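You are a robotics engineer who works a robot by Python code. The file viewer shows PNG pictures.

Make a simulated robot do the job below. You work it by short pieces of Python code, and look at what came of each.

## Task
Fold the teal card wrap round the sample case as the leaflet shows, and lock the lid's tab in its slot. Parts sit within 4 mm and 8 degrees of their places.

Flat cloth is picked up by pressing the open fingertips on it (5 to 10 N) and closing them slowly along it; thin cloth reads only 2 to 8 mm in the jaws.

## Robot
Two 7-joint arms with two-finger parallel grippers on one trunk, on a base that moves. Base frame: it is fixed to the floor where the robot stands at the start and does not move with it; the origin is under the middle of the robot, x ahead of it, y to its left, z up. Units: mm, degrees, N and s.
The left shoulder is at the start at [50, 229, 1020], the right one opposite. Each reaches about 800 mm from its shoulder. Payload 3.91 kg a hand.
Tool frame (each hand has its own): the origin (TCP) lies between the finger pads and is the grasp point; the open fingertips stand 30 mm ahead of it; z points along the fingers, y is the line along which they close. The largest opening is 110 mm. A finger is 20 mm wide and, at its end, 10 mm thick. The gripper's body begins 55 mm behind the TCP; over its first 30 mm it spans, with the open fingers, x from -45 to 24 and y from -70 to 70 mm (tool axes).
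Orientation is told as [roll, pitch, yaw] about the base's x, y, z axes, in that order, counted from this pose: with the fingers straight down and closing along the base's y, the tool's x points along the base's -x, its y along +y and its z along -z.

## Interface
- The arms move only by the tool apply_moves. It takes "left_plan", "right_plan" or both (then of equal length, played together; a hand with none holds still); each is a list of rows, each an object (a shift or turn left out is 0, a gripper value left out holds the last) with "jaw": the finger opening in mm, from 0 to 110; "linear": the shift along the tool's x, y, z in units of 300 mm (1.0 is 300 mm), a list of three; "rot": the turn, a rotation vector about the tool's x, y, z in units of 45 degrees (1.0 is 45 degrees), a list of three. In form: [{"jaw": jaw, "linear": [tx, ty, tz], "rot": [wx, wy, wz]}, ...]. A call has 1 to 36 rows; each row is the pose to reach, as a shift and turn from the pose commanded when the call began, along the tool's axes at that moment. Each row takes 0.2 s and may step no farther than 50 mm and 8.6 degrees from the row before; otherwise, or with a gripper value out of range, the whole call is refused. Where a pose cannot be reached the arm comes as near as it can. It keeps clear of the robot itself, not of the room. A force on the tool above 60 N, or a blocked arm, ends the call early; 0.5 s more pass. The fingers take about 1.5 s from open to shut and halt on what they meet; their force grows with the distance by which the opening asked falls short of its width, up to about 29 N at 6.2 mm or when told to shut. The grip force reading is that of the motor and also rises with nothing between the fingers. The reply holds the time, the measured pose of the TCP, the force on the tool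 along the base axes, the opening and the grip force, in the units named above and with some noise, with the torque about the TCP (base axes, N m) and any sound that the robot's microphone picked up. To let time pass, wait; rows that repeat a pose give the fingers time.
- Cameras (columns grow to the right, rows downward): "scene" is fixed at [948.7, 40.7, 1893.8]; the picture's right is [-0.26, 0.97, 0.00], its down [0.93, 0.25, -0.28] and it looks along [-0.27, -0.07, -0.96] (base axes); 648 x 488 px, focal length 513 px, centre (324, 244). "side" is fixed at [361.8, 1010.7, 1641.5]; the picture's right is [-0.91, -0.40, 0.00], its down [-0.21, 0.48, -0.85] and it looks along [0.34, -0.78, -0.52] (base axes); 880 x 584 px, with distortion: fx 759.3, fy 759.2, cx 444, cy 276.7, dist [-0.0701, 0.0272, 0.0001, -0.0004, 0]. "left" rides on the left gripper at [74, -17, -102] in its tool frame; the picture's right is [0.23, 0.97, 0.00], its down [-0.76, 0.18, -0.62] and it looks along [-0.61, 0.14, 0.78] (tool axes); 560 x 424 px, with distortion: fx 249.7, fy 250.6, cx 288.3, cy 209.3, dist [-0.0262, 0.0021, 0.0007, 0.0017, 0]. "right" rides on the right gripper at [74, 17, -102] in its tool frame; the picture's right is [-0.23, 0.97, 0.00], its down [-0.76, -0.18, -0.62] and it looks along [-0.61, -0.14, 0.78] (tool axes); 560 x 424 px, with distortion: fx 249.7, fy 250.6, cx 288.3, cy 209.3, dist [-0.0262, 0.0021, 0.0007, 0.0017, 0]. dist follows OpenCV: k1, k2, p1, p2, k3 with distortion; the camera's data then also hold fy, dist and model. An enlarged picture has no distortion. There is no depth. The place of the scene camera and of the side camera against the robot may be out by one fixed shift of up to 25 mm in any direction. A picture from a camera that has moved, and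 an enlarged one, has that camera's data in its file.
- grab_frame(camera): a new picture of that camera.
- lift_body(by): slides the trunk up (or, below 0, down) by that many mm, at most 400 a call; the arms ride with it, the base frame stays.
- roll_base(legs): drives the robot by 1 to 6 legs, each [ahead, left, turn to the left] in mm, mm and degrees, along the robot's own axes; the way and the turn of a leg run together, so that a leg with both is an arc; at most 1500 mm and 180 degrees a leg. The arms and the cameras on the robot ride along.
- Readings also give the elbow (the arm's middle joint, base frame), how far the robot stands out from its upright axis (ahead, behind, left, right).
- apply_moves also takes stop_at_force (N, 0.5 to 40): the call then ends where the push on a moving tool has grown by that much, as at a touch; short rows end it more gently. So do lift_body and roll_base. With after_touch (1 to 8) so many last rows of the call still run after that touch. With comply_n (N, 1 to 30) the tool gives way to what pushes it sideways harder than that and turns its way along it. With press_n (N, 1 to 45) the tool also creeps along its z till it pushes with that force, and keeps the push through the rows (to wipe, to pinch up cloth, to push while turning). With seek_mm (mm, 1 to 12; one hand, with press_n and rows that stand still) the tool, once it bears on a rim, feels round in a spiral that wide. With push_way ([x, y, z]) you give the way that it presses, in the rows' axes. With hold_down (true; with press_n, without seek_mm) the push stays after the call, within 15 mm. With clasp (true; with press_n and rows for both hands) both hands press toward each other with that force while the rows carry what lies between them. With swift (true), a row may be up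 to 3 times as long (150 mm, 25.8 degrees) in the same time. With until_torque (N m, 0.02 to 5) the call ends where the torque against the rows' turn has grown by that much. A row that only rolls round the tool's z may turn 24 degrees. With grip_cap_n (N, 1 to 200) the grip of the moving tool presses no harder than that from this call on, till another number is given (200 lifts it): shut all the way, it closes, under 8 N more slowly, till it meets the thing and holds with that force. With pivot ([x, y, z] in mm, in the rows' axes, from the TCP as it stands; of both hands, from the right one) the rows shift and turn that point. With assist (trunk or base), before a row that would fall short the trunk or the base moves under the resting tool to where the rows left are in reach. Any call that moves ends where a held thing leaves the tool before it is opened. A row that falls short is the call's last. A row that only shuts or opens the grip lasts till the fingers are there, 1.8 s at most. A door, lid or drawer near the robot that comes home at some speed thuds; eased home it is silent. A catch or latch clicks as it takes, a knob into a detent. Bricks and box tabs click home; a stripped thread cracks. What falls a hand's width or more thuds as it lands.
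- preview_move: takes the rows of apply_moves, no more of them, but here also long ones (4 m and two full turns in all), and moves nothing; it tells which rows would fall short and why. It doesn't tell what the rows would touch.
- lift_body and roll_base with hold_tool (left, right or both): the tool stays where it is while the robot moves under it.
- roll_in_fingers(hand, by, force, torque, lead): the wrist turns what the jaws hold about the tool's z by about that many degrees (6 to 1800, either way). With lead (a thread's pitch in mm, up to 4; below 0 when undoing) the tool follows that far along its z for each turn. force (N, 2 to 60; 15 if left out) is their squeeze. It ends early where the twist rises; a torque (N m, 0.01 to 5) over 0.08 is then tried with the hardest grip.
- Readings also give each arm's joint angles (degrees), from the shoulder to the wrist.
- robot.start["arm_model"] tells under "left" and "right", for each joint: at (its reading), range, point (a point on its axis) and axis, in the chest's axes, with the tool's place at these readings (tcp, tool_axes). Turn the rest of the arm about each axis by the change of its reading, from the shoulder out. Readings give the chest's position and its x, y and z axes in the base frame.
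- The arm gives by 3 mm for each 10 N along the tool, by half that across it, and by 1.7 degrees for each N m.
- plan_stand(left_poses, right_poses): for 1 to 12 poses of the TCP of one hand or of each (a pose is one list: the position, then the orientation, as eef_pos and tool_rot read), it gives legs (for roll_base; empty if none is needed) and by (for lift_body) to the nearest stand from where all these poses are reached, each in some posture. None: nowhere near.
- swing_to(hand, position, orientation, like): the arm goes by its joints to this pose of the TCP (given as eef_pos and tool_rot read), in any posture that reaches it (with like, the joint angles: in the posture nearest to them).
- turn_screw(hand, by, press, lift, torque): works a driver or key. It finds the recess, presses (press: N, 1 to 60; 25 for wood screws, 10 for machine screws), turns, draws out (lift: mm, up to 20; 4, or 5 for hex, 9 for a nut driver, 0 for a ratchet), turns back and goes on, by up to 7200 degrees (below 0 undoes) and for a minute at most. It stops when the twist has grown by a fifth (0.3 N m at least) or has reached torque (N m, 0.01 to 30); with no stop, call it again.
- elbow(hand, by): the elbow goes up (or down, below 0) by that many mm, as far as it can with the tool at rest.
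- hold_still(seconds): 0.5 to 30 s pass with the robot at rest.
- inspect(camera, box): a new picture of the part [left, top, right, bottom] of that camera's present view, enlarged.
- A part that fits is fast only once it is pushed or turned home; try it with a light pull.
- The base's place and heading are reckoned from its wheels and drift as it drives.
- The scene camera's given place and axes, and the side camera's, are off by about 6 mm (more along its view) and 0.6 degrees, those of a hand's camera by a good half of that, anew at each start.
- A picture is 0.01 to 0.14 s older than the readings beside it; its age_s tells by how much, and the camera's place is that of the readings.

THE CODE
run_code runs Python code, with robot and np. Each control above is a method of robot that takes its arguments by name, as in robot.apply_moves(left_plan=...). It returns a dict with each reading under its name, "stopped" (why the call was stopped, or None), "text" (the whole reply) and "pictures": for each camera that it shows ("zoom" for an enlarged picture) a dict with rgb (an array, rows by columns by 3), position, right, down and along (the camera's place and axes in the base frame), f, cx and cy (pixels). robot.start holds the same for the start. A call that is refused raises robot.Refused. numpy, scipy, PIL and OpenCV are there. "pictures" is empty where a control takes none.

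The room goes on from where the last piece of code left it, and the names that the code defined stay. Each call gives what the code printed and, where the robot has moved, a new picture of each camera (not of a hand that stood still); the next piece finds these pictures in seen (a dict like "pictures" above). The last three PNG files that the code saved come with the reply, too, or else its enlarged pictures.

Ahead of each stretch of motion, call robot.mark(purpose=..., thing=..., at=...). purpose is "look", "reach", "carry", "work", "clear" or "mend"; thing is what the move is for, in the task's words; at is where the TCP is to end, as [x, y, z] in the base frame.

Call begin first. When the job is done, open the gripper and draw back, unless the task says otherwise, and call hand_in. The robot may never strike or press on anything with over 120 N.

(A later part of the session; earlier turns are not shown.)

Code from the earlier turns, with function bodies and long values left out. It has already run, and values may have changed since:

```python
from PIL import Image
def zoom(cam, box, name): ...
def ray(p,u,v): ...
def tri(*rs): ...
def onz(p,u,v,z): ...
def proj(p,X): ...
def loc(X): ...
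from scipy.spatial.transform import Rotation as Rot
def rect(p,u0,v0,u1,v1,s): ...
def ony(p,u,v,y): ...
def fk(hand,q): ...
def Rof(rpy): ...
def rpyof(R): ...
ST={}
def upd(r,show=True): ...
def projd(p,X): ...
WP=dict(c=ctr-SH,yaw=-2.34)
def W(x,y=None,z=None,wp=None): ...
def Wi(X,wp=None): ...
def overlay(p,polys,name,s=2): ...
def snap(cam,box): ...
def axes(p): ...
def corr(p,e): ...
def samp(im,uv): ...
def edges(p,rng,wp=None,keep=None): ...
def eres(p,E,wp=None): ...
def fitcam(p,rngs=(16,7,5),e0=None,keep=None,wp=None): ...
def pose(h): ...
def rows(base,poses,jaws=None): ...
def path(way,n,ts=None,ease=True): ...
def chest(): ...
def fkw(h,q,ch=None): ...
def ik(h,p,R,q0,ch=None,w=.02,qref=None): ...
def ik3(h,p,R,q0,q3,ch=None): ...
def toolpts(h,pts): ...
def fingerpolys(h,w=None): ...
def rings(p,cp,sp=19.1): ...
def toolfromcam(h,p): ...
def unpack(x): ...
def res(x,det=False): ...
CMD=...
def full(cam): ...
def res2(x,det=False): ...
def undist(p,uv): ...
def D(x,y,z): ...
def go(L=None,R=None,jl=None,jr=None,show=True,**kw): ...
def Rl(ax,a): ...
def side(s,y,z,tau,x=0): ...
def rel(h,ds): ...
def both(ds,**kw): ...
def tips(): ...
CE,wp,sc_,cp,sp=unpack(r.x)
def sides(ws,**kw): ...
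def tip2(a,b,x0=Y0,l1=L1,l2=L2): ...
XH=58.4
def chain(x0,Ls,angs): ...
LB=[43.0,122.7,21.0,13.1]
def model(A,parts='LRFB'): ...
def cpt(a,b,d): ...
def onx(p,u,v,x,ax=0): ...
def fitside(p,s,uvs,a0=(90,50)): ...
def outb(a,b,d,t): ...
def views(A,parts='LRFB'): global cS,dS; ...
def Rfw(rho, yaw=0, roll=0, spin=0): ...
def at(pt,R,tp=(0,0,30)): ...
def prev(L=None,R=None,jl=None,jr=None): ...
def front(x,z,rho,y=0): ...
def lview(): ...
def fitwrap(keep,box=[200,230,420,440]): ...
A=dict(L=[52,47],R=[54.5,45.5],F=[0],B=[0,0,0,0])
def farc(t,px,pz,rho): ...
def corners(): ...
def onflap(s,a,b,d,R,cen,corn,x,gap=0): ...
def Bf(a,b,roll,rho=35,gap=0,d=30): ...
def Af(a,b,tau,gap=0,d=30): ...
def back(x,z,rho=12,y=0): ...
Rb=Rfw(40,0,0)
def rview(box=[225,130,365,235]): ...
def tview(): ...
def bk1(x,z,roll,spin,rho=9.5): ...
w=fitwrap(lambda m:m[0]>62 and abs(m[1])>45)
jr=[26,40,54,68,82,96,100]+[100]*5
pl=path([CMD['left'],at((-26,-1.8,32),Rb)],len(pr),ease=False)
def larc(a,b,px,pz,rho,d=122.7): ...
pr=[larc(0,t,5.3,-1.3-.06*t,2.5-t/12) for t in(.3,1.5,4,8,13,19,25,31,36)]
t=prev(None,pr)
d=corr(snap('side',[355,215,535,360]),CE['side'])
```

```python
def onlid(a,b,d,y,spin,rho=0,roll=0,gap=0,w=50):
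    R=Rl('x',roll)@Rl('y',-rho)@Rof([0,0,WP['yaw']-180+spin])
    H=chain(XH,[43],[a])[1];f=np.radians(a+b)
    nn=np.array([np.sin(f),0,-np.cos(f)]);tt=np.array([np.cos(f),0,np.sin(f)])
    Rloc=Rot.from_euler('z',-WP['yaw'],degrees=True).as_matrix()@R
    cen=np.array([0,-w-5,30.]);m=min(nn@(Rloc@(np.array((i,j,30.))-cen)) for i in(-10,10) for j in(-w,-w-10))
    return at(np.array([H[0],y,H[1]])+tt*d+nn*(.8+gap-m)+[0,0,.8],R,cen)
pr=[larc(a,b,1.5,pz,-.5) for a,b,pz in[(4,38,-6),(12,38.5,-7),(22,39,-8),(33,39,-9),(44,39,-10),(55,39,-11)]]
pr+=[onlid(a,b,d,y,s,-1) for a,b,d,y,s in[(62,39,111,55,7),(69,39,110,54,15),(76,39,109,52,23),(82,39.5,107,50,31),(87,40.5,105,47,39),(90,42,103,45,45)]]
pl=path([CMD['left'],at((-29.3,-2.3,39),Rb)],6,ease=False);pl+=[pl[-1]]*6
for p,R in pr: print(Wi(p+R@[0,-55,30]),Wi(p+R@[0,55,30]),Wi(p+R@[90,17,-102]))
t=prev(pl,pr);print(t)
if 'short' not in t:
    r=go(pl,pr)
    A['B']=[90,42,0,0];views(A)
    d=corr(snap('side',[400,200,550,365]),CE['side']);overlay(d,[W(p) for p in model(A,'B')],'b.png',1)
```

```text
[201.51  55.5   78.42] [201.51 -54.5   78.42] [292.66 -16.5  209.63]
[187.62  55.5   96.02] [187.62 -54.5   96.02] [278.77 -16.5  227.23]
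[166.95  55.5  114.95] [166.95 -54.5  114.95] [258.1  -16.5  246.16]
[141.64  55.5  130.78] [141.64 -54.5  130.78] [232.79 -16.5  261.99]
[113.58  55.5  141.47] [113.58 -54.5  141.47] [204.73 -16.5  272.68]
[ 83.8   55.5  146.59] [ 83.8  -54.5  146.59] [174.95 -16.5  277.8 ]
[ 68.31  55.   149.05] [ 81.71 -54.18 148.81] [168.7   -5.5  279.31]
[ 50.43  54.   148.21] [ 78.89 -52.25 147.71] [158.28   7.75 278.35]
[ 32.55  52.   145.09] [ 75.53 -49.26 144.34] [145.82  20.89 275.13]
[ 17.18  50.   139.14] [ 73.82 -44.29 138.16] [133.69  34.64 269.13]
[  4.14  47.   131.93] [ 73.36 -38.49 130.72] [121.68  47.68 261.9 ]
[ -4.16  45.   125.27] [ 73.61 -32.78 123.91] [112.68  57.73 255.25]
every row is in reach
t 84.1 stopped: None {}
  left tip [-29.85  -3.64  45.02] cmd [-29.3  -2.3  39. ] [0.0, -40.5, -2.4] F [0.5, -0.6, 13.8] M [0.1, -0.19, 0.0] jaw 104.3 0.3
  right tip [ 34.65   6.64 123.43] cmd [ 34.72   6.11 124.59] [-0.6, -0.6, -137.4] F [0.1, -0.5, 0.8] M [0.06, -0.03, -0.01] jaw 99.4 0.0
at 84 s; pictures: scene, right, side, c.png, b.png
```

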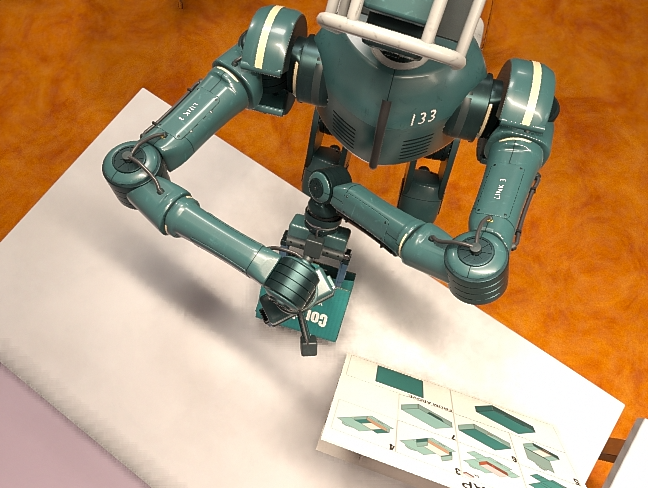

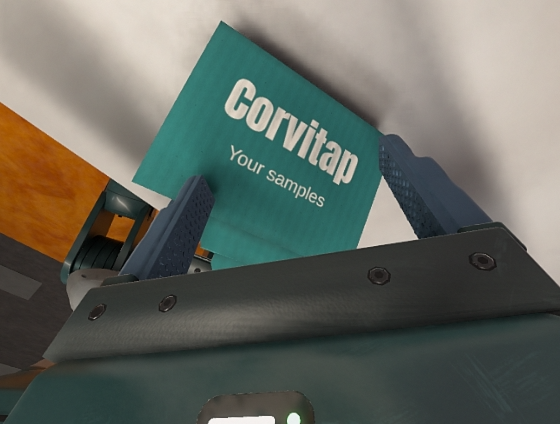

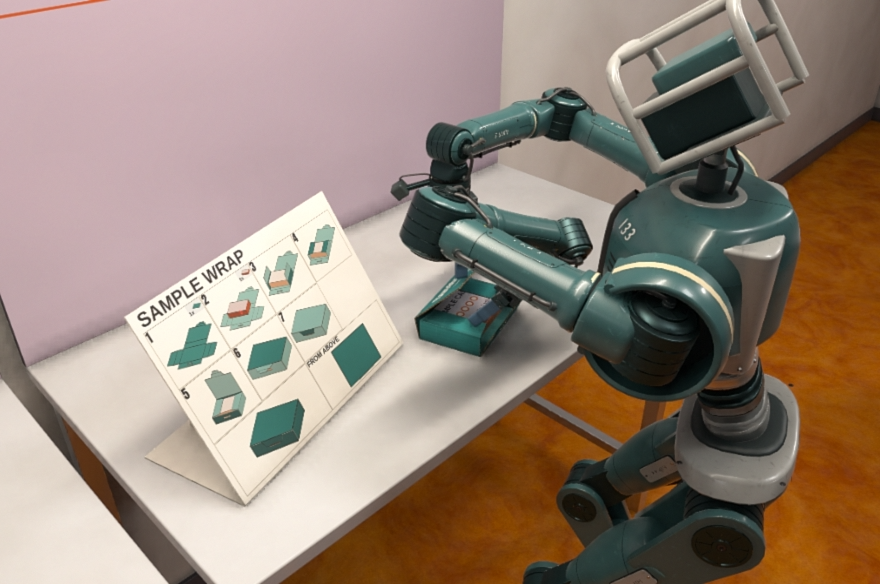

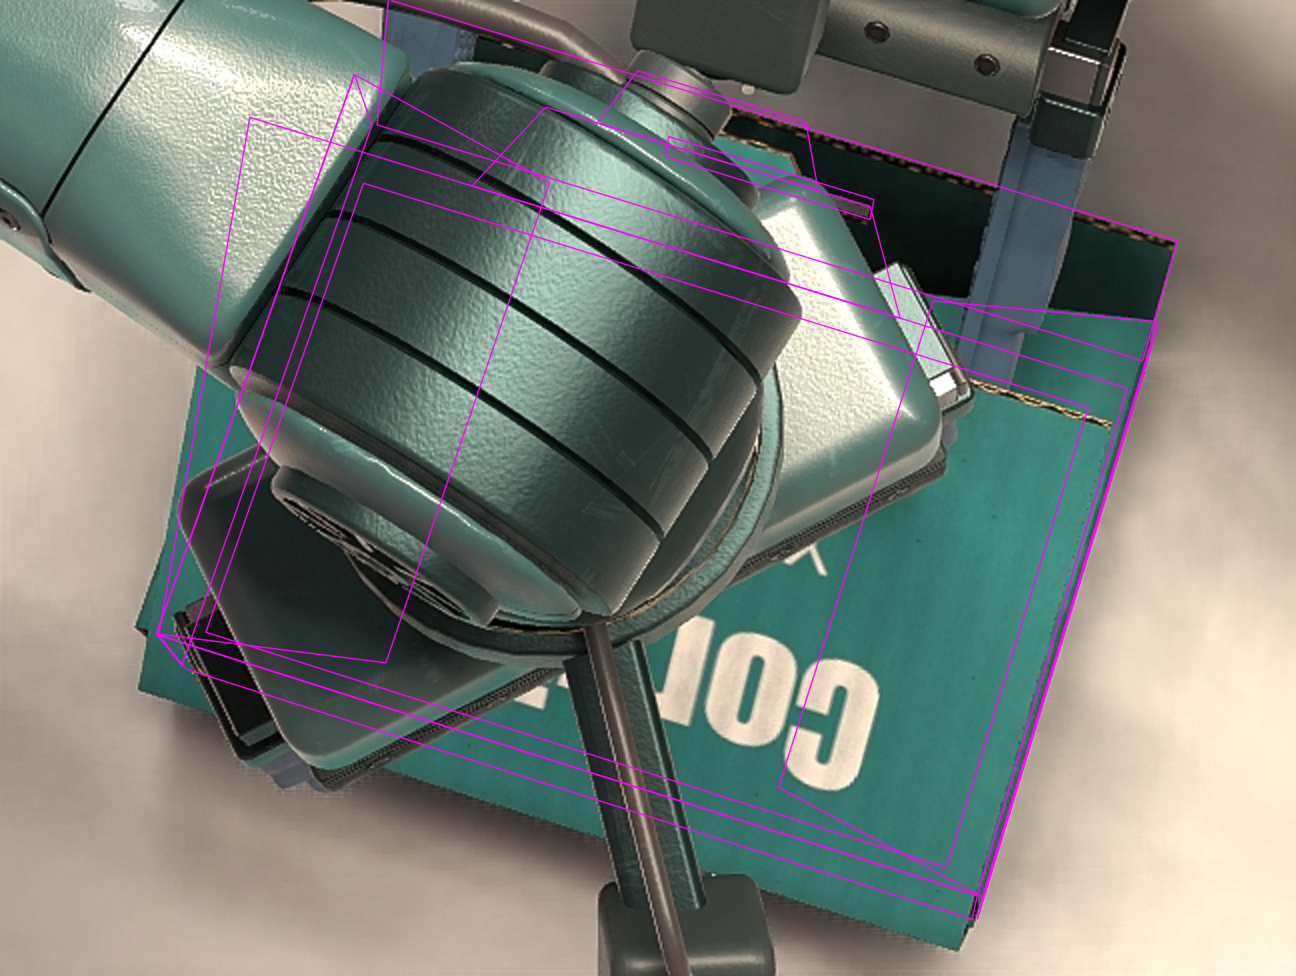

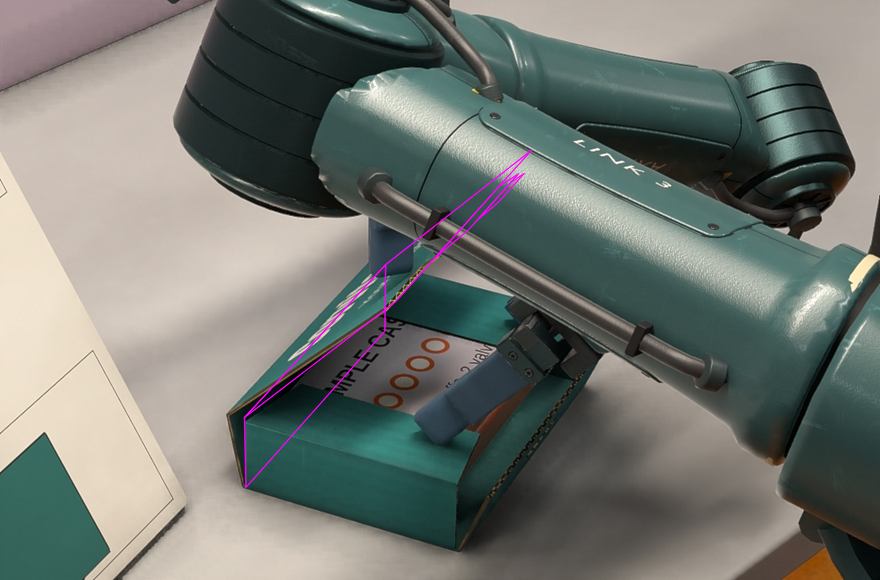

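```python
def Blow(x,z,rho,y=-2.5,spin=0,roll=0): return at((x,y,z),Rfw(rho,0,roll,spin),(10,0,30))
pr=[onlid(75,180-75-lam,d,y,s,rho,w=51) for lam,d,y,s,rho in[(45,109,42,51,-4),(44,106,38,58,-8),(42,103,34,65,-12),(39,100,29,72,-16),(35,98,24,79,-20),(29,97,19,85,-23),(23,97,15,90,-26)]]
pl=[Blow(x,z,rho) for x,z,rho in[(-37,36,41),(-38,37.6,44),(-41,37.8,47),(-44,37.8,49),(-46,37.8,50),(-46,37.8,50),(-46,37.8,50)]]
for p,R in pr: print(Wi(p+R@[0,-51,30]),Wi(p+R@[0,51,30]),Wi(p+R@[90,17,-102]))
t=prev(pl,pr,None,[103]*7);print(t)
if 'short' not in t:
    robot.mark(purpose='work',thing="wrap's lid",at=pr[-1][0].tolist())
    r=go(pl,pr,None,[103]*7)
    A['B']=[75,82,0,0];views(A)
```

```text
[  1.62  38.85 123.63] [ 80.69 -25.34 118.1 ] [120.04  66.   247.67]
[  1.93  35.35 119.19] [ 87.59 -18.7  107.15] [124.63  75.64 235.24]
[  0.88  31.89 113.36] [ 91.31 -11.22  94.14] [125.81  84.72 221.76]
[ -1.18  27.45 106.16] [92.07 -4.06 79.42] [124.1   92.04 207.55]
[-4.66 23.05 98.17] [89.42  3.58 63.92] [119.34  98.42 193.5 ]
[-10.04  18.56  87.85] [83.49  9.67 48.15] [111.11 102.3  179.82]
[-14.85  15.    78.22] [76.83 15.   33.51] [104.13 105.   167.05]
every row is in reach
t 86.0 stopped: None {}
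  left tip [-40.39  -3.21  47.05] cmd [-39.57  -2.5   45.46] [0.0, -50.0, -2.3] F [0.0, 0.5, 2.3] M [0.06, -0.04, -0.02] jaw 104.2 0.1
  right tip [31.31 13.48 56.54] cmd [30.99 15.   55.86] [-26.3, 0.4, -92.2] F [1.3, 1.2, 0.7] M [-0.01, 0.04, -0.02] jaw 102.3 0.1
at 86 s; pictures: scene, right, left, side, b.png, c.png
```

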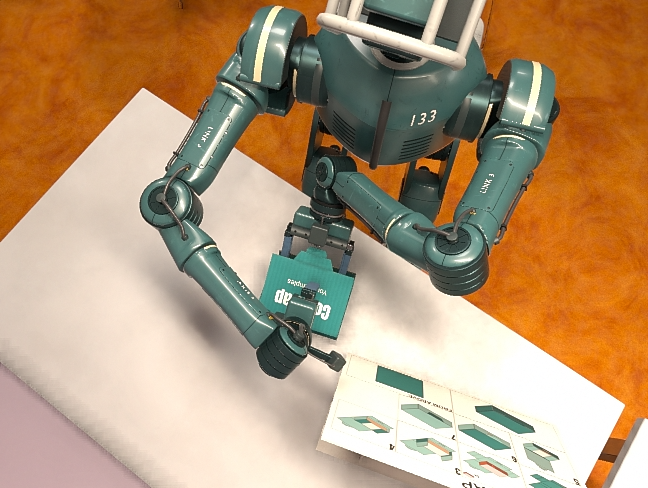

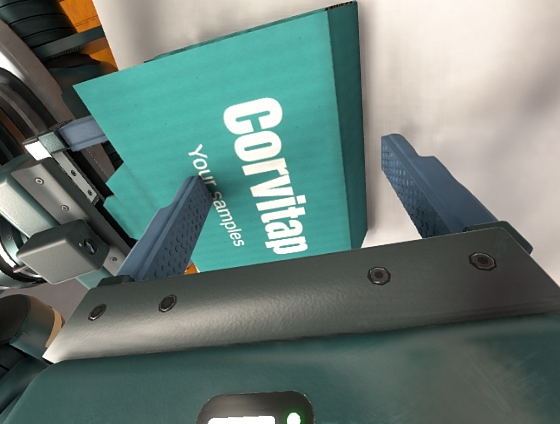

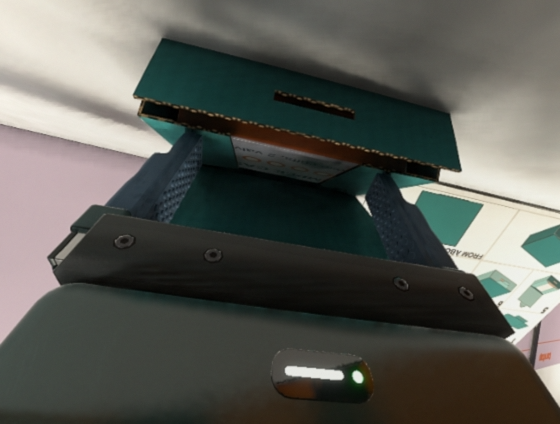

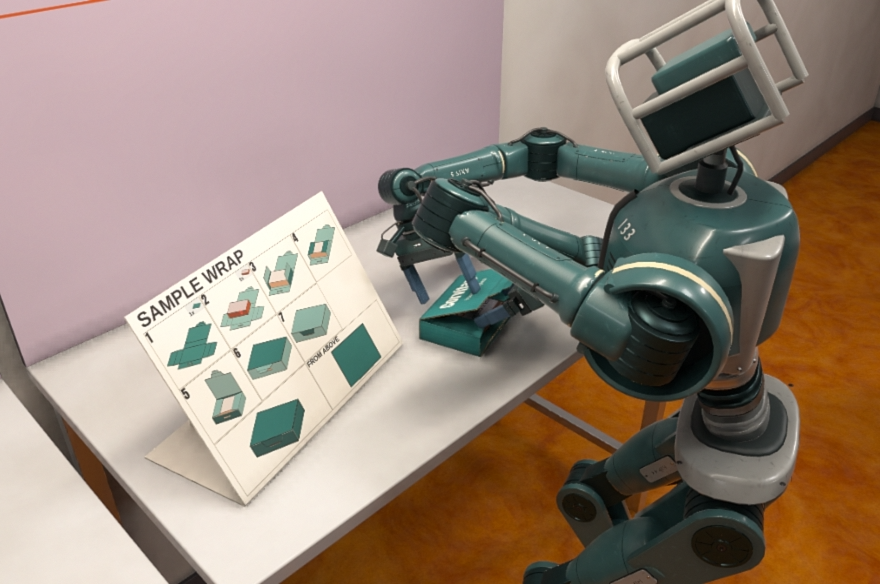

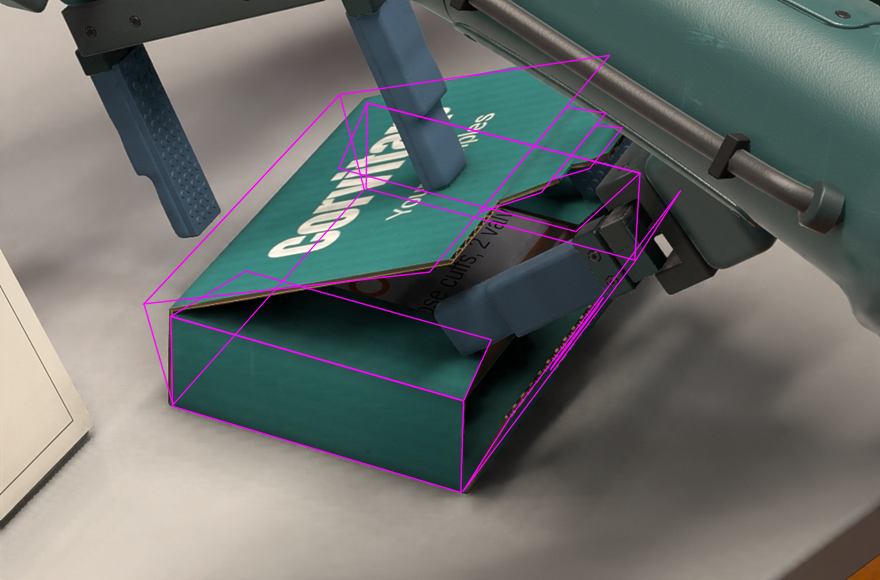

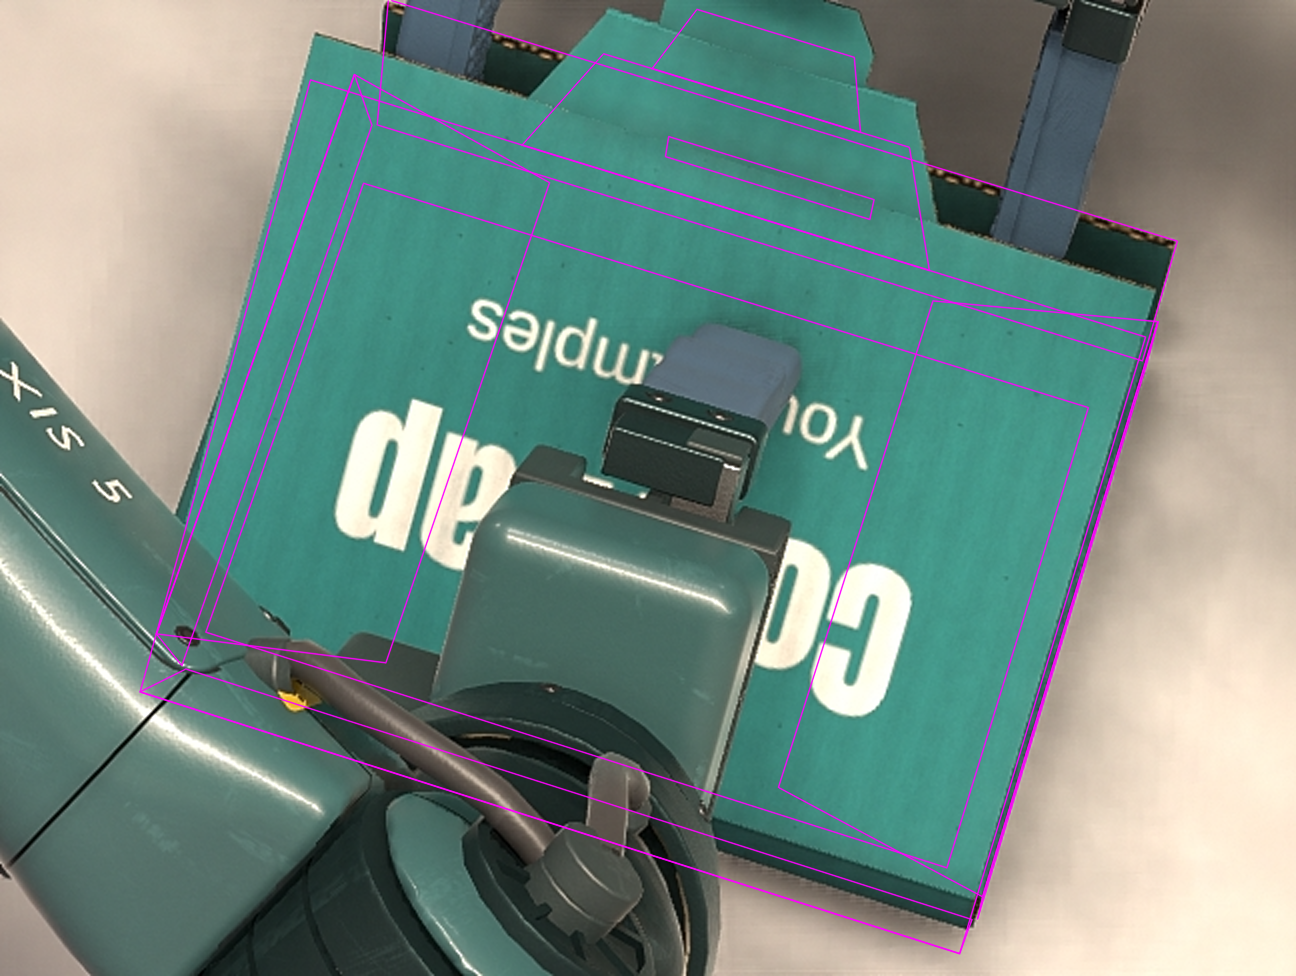

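```python
from scipy.optimize import brentq
def Ahold(lam,press=0,fx=60.3,fz=36,y=15,w=102.5):
    l=np.radians(lam);nn=np.array([np.sin(l),np.cos(l)])
    f=lambda r:nn@(np.array([fx-w*np.cos(r),fz+w*np.sin(r)])-[XH,42.2])-.8+press
    r=np.degrees(brentq(f,-.2,1.2))
    return at((fx,y,fz+.5),Rfw(-r,-90),(0,w/2,30))
pr=path([CMD['right'],Ahold(23)],3,ease=False)+[Ahold(l) for l in(22,20,17,13,9,5.5,3,1.5)]
pl=[CMD['left']]*2+[Blow(*w) for w in[(-47,38.3,50),(-51,39.5,49.5),(-57,41,48),(-65,42,45),(-76,42,41),(-88,42.5,37),(-99,44,33),(-108,46,29),(-112,48,27)]]
t=prev(pl,pr);print(t)
if 'short' not in t:
    r=go(pl,pr)
    A['B']=[90,88.5,0,0];views(A)
    b=corr(snap('left',[90,40,500,260]),CE['left']);b['rgb']=np.uint8(255*(b['rgb']/255)**.6);overlay(b,[W(p) for p in model(A)],'a.png')
```

```text
every row is in reach
t 88.8 stopped: None {}
  left tip [-104.9    -4.32   53.13] cmd [-103.09   -2.5    52.54] [-0.2, -26.7, -2.5] F [1.4, 0.4, 0.0] M [0.02, -0.02, 0.0] jaw 104.2 0.0
  right tip [ 9.69 14.75 40.47] cmd [ 9.28 15.   41.31] [-5.6, 0.0, -92.3] F [-0.8, 1.0, 0.7] M [-0.01, 0.05, 0.0] jaw 102.4 0.0
at 89 s; pictures: scene, right, left, side, b.png, c.png, a.png
```

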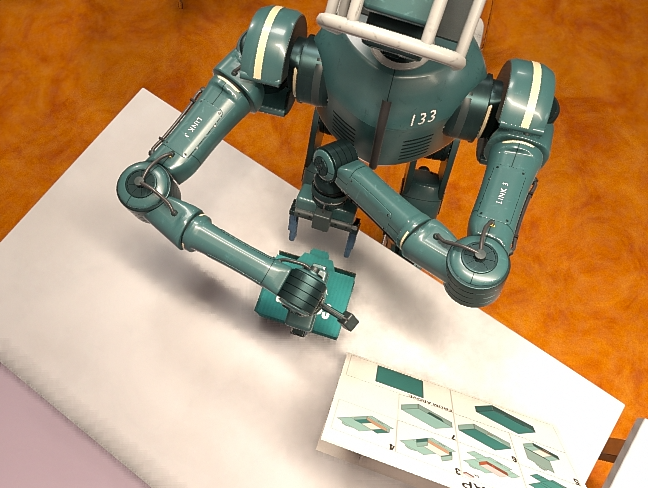

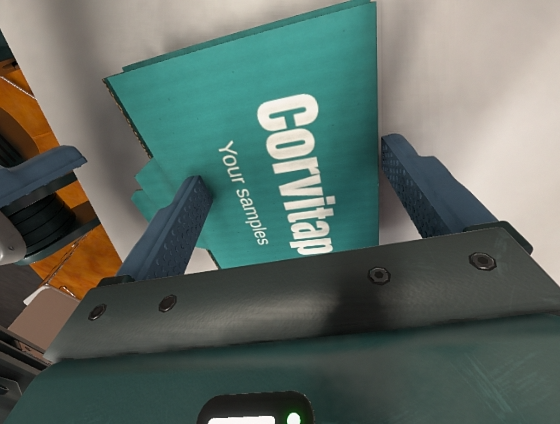

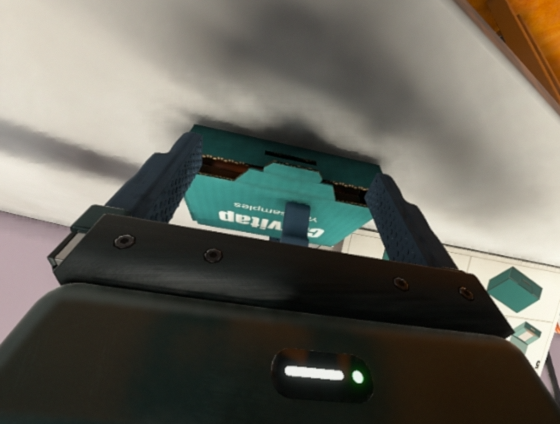

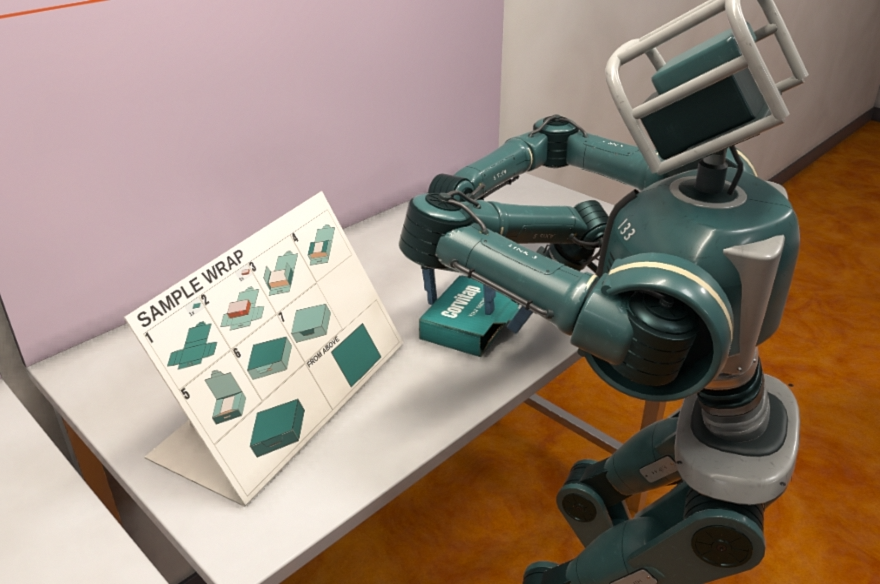

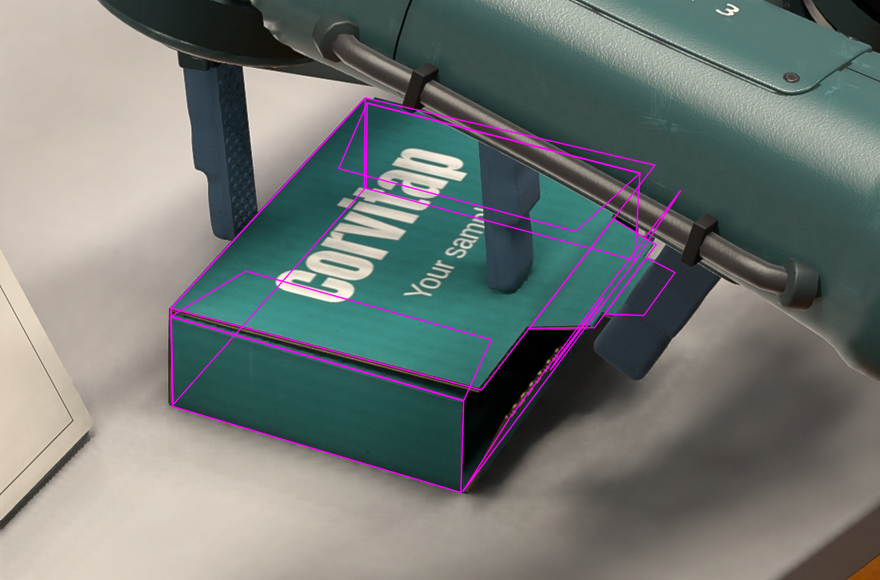

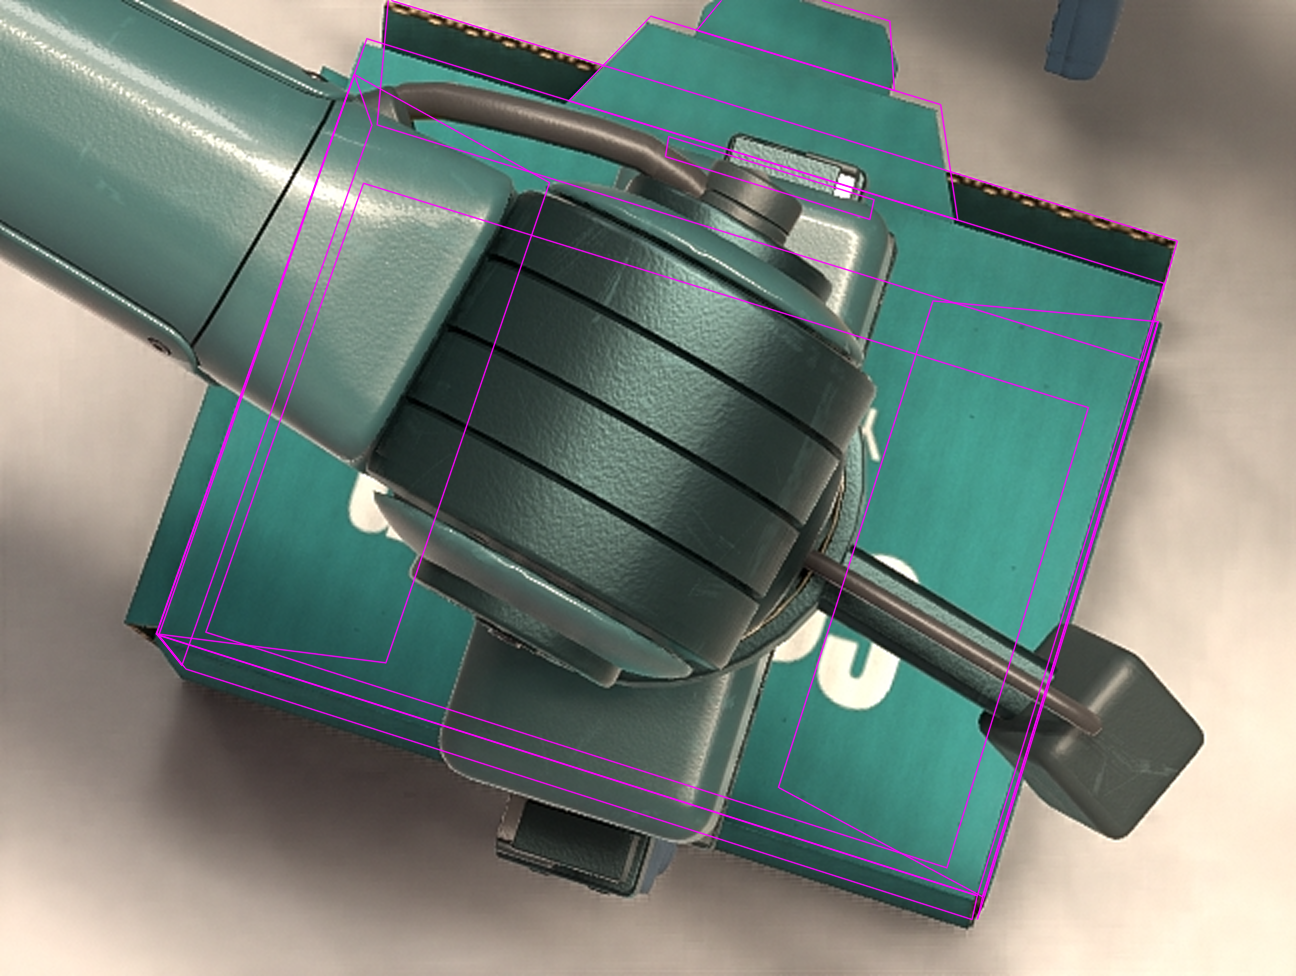

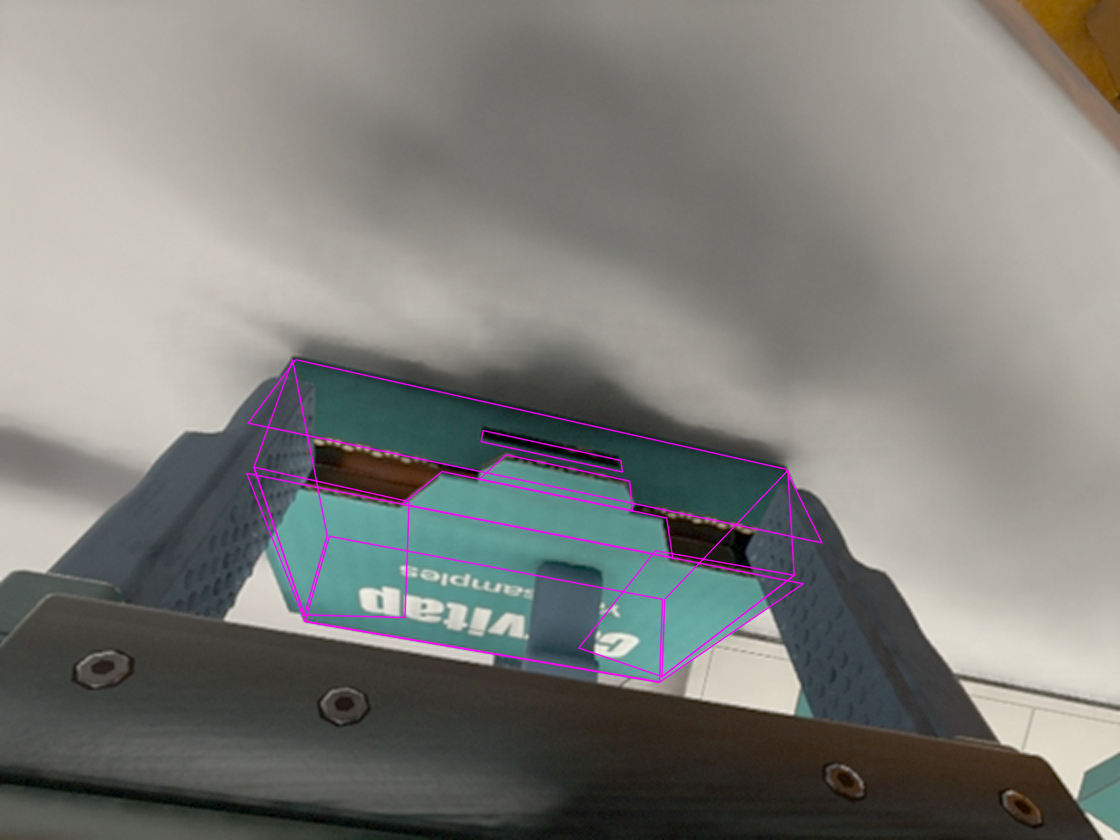

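```python
JW=48
def Btab(x,z,rho,spin=0,roll=0,y=-2): return at((x,y,z),Rfw(rho,0,roll,spin),(-10,-JW/2-5,30))
pl=path([CMD['left'],Btab(-92.5,54,27),Btab(-92.5,47,27)],6,ts=[0,.83,1],ease=False)
jl=[90,76,62,50,48,48]
pr=[Ahold(1.0),Ahold(.3),Ahold(-.5),Ahold(-.5,1.2),Ahold(-.5,2.5),Ahold(-.5,3)]
p2=[Btab(*w) for w in[(-92.5,42,27),(-92.5,37,27),(-91.8,32.5,27.5),(-90.5,29,28),(-88,26.3,29),(-84,24.8,30)]]
t=prev(pl+p2,pr+[pr[-1]]*6,jl+[48]*6);print(t)
def fview(A=None,box=[190,90,400,230]):
    global bL,dS
    bL=corr(snap('left',box),CE['left']);bL['rgb']=np.uint8(255*(bL['rgb']/255)**.65)
    dS=corr(snap('side',[468,295,538,362]),CE['side']);dS['rgb']=np.uint8(255*(dS['rgb']/255)**.7)
    ps=[W(p) for p in model(A,'FB')] if A else []
    overlay(bL,ps,'a.png');overlay(dS,ps,'b.png',1)
if 'short' not in t:
    robot.mark(purpose='work',thing="lid's tab",at=p2[-1][0].tolist())
    r=go(pl+p2,pr+[pr[-1]]*6,jl+[48]*6)
    A['B']=[90,90.5,17,65];fview(A)
```

```text
every row is in reach
t 91.6 stopped: None {}
  left tip [-95.02  26.2   20.45] cmd [-92.66  27.    19.8 ] [-0.2, -30.0, -2.8] F [-2.7, 0.8, 1.3] M [-0.03, 0.01, -0.03] jaw 47.7 0.0
  right tip [ 9.23 15.47 39.06] cmd [ 9.07 15.   38.06] [-2.4, 0.4, -92.3] F [0.7, 2.2, 7.1] M [0.05, 0.35, -0.04] jaw 102.3 0.0
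at 92 s; pictures: scene, right, left, side, a.png, b.png
```

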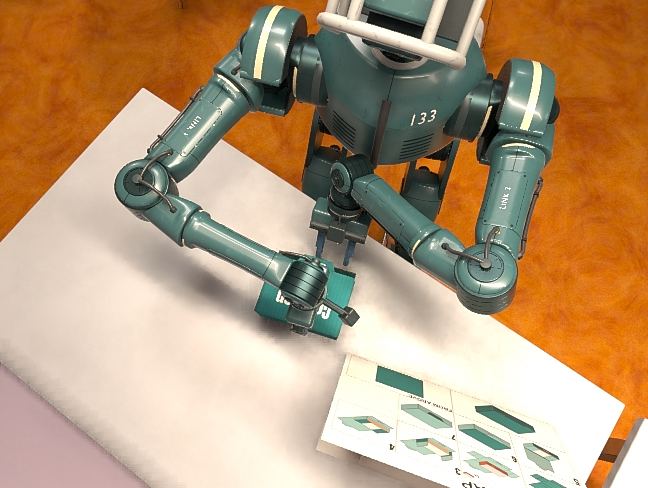

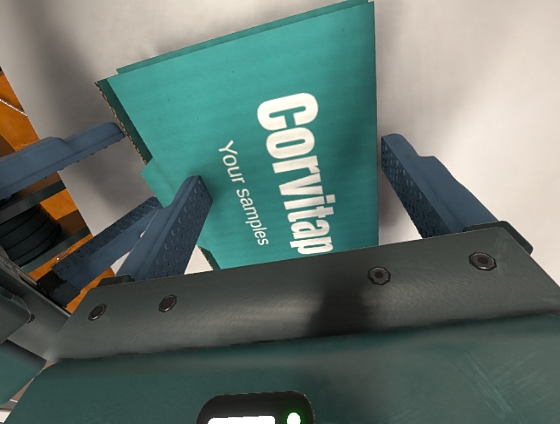

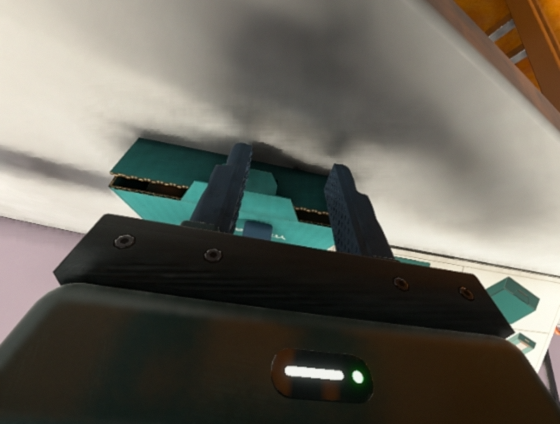

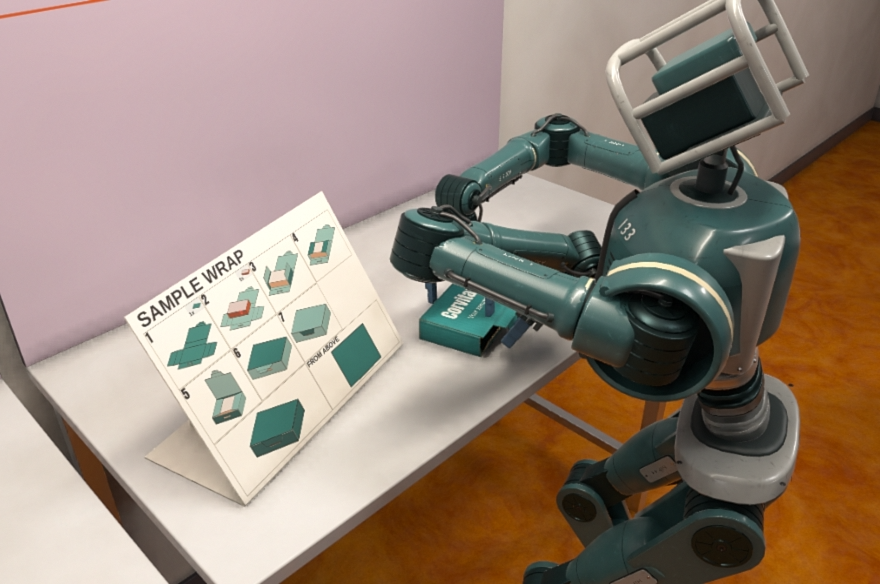

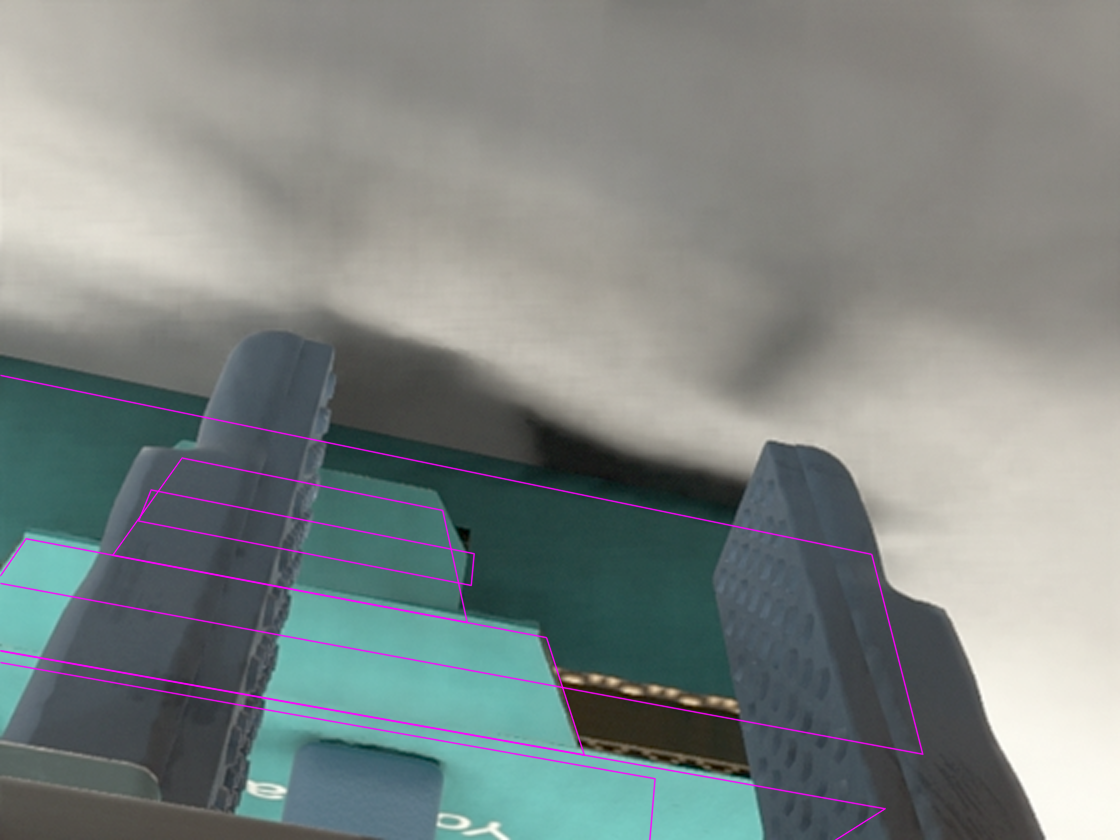

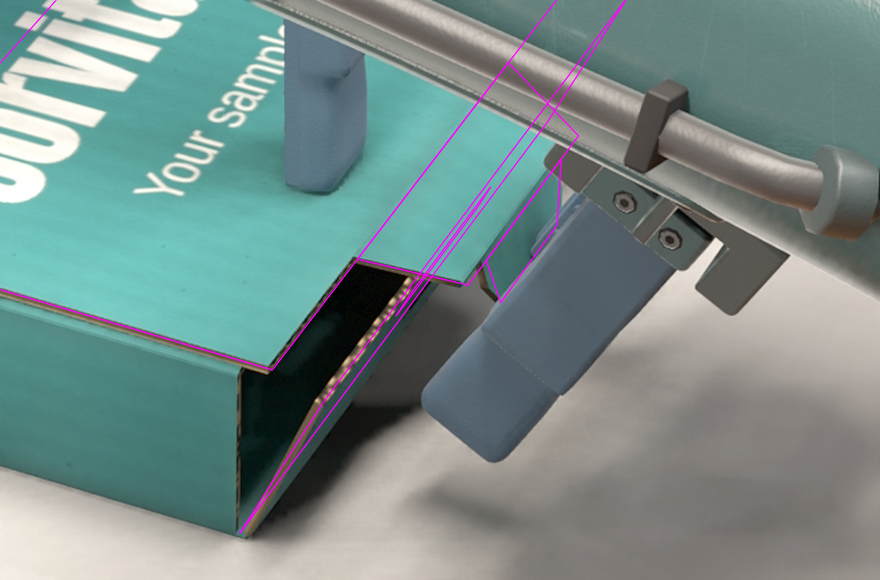

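```python
def HK(lam,al):
    l=np.radians(lam);H=np.array([XH+.5-122.7*np.cos(l),42.2+122.7*np.sin(l)]);a=np.radians(al-lam)
    return H,H+21*np.array([-np.cos(a),-np.sin(a)])
def ontongue(lam,al,phi,d,push=2.5):
    H,K=HK(lam,al);f=np.radians(phi);tt=np.array([-np.cos(f),-np.sin(f)]);nn=np.array([-np.sin(f),np.cos(f)])
    return K+d*tt+.8*nn+[push,-nn[1]*.8]
sq=[(-.5,14,100,32),(1,10,112,33.5),(4.5,5,118,35),(9,1,122,36.5),(14,-2,125,38),(19,-4,128,39.5),(23,-5.5,130,41)]
pl=[Btab(*ontongue(l,a,f,8.7),rho) for l,a,f,rho in sq];pr=[Ahold(l,1 if l<0 else 0) for l,a,f,rho in sq]
print(np.array([ontongue(l,a,f,8.7) for l,a,f,rho in sq]))
t=prev(pl,pr);print(t)
if 'short' not in t:
    r=go(pl,pr)
    A['B']=[90,67,-5.5,158];A['F']=[68];fview(A)
```

```text
[[-80.9   27.3 ]
 [-79.51  32.99]
 [-78.54  43.96]
 [-76.65  56.94]
 [-73.51  70.55]
 [-69.22  83.5 ]
 [-65.02  93.5 ]]
every row is in reach
t 93.4 stopped: None {}
  left tip [-76.69  26.39  87.25] cmd [-72.57  27.    86.94] [0.0, -40.6, -2.8] F [-6.3, -0.4, 0.5] M [-0.02, 0.1, -0.18] jaw 47.8 0.3
  right tip [17.2  15.44 58.09] cmd [14.33 15.   59.15] [-26.1, 0.0, -92.5] F [8.8, -0.1, -0.7] M [-0.01, -0.12, 0.04] jaw 103.9 3.3
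at 93 s; pictures: scene, right, left, side, a.png, b.png
```

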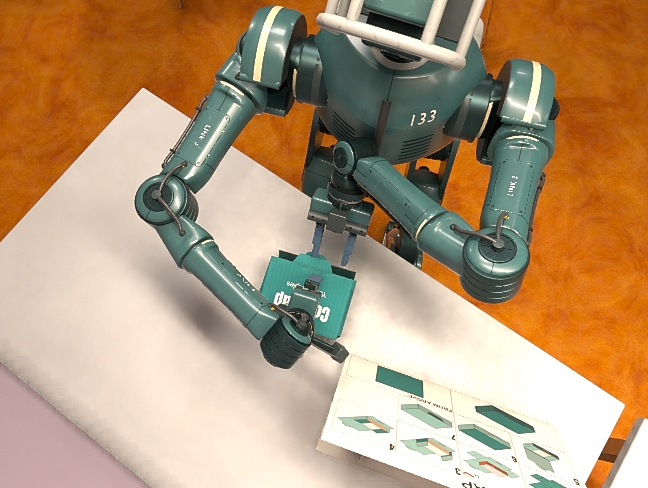

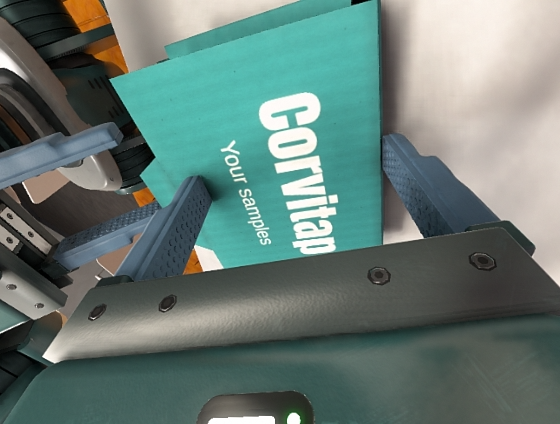

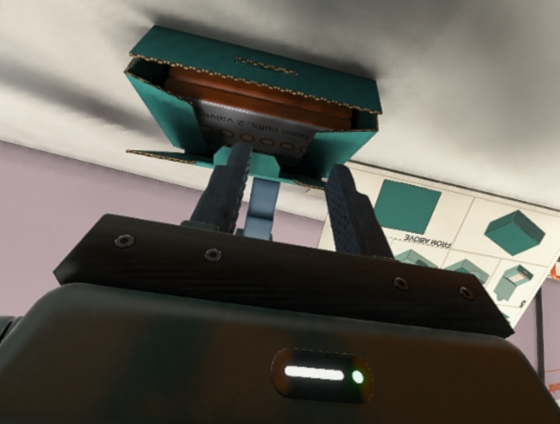

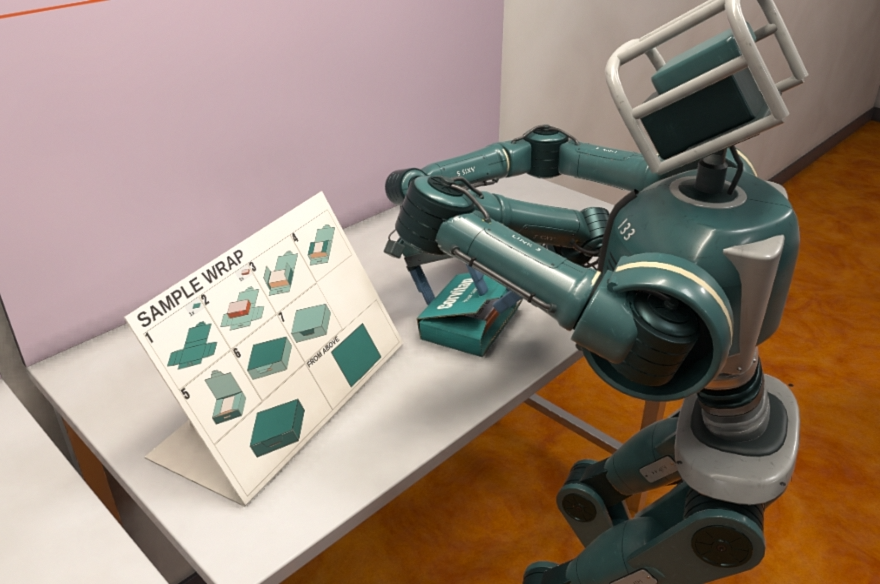

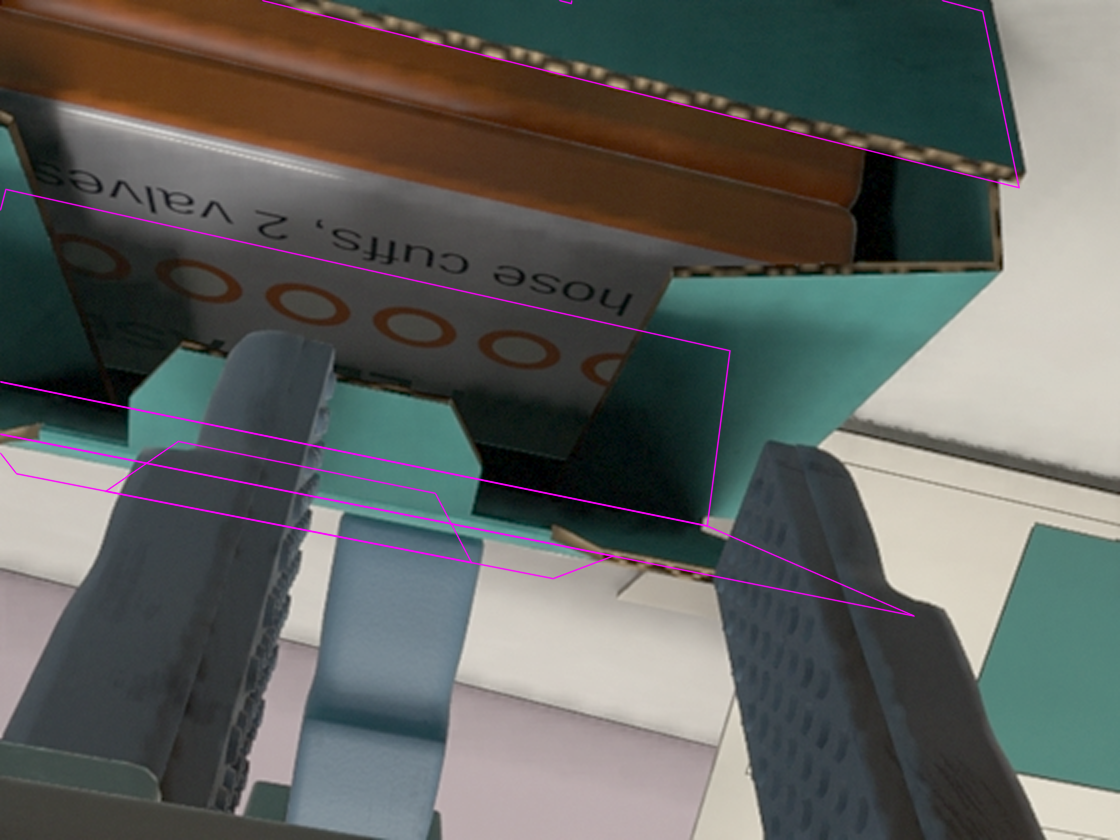

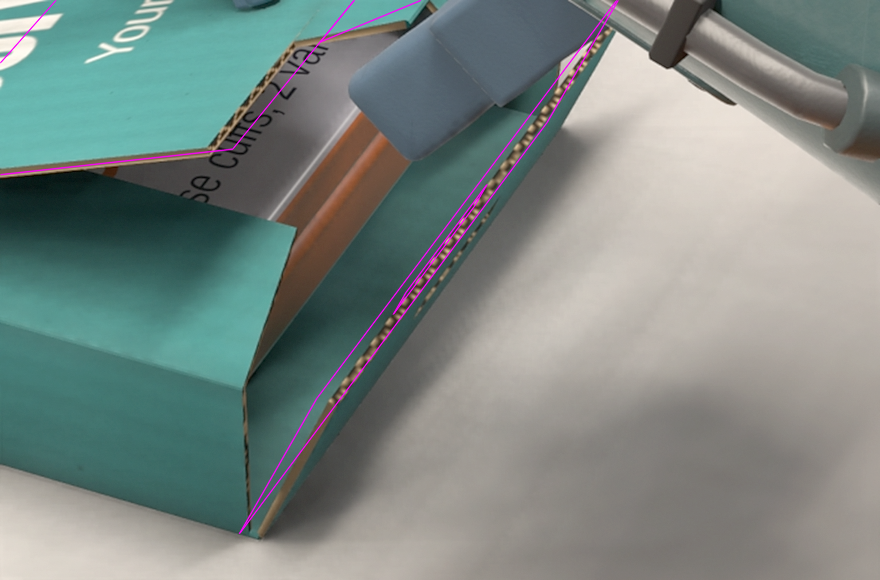

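```python
import inspect as _i
for h in('left','right'):
    p,R_=pose(h);print(h,Wi(p+30*R_[:,2]),Wi(CMD[h][0]+30*CMD[h][1][:,2]),ST[h+'_tool_rot'],ST[h+'_wrist_force'],ST[h+'_grip_width'])
print(LB)
A=dict(L=[90,95],R=[90,95],F=[68],B=[90,67,33,135])
views(A)
bL=corr(snap('left',[140,40,440,260]),CE['left']);bL['rgb']=np.uint8(255*(bL['rgb']/255)**.65)
overlay(bL,[W(p) for p in model(A,'FB')],'a.png')
```

```text
left [-76.69  26.39  87.25] [-72.57  27.    86.94] [0.0, -40.6, -2.8] [-6.3, -0.4, 0.5] 47.8
right [17.2  15.44 58.09] [14.33 15.   59.15] [-26.1, 0.0, -92.5] [8.8, -0.1, -0.7] 103.9
[43.0, 122.7, 21.0, 13.1]
at 93 s; pictures: b.png, c.png, a.png
```

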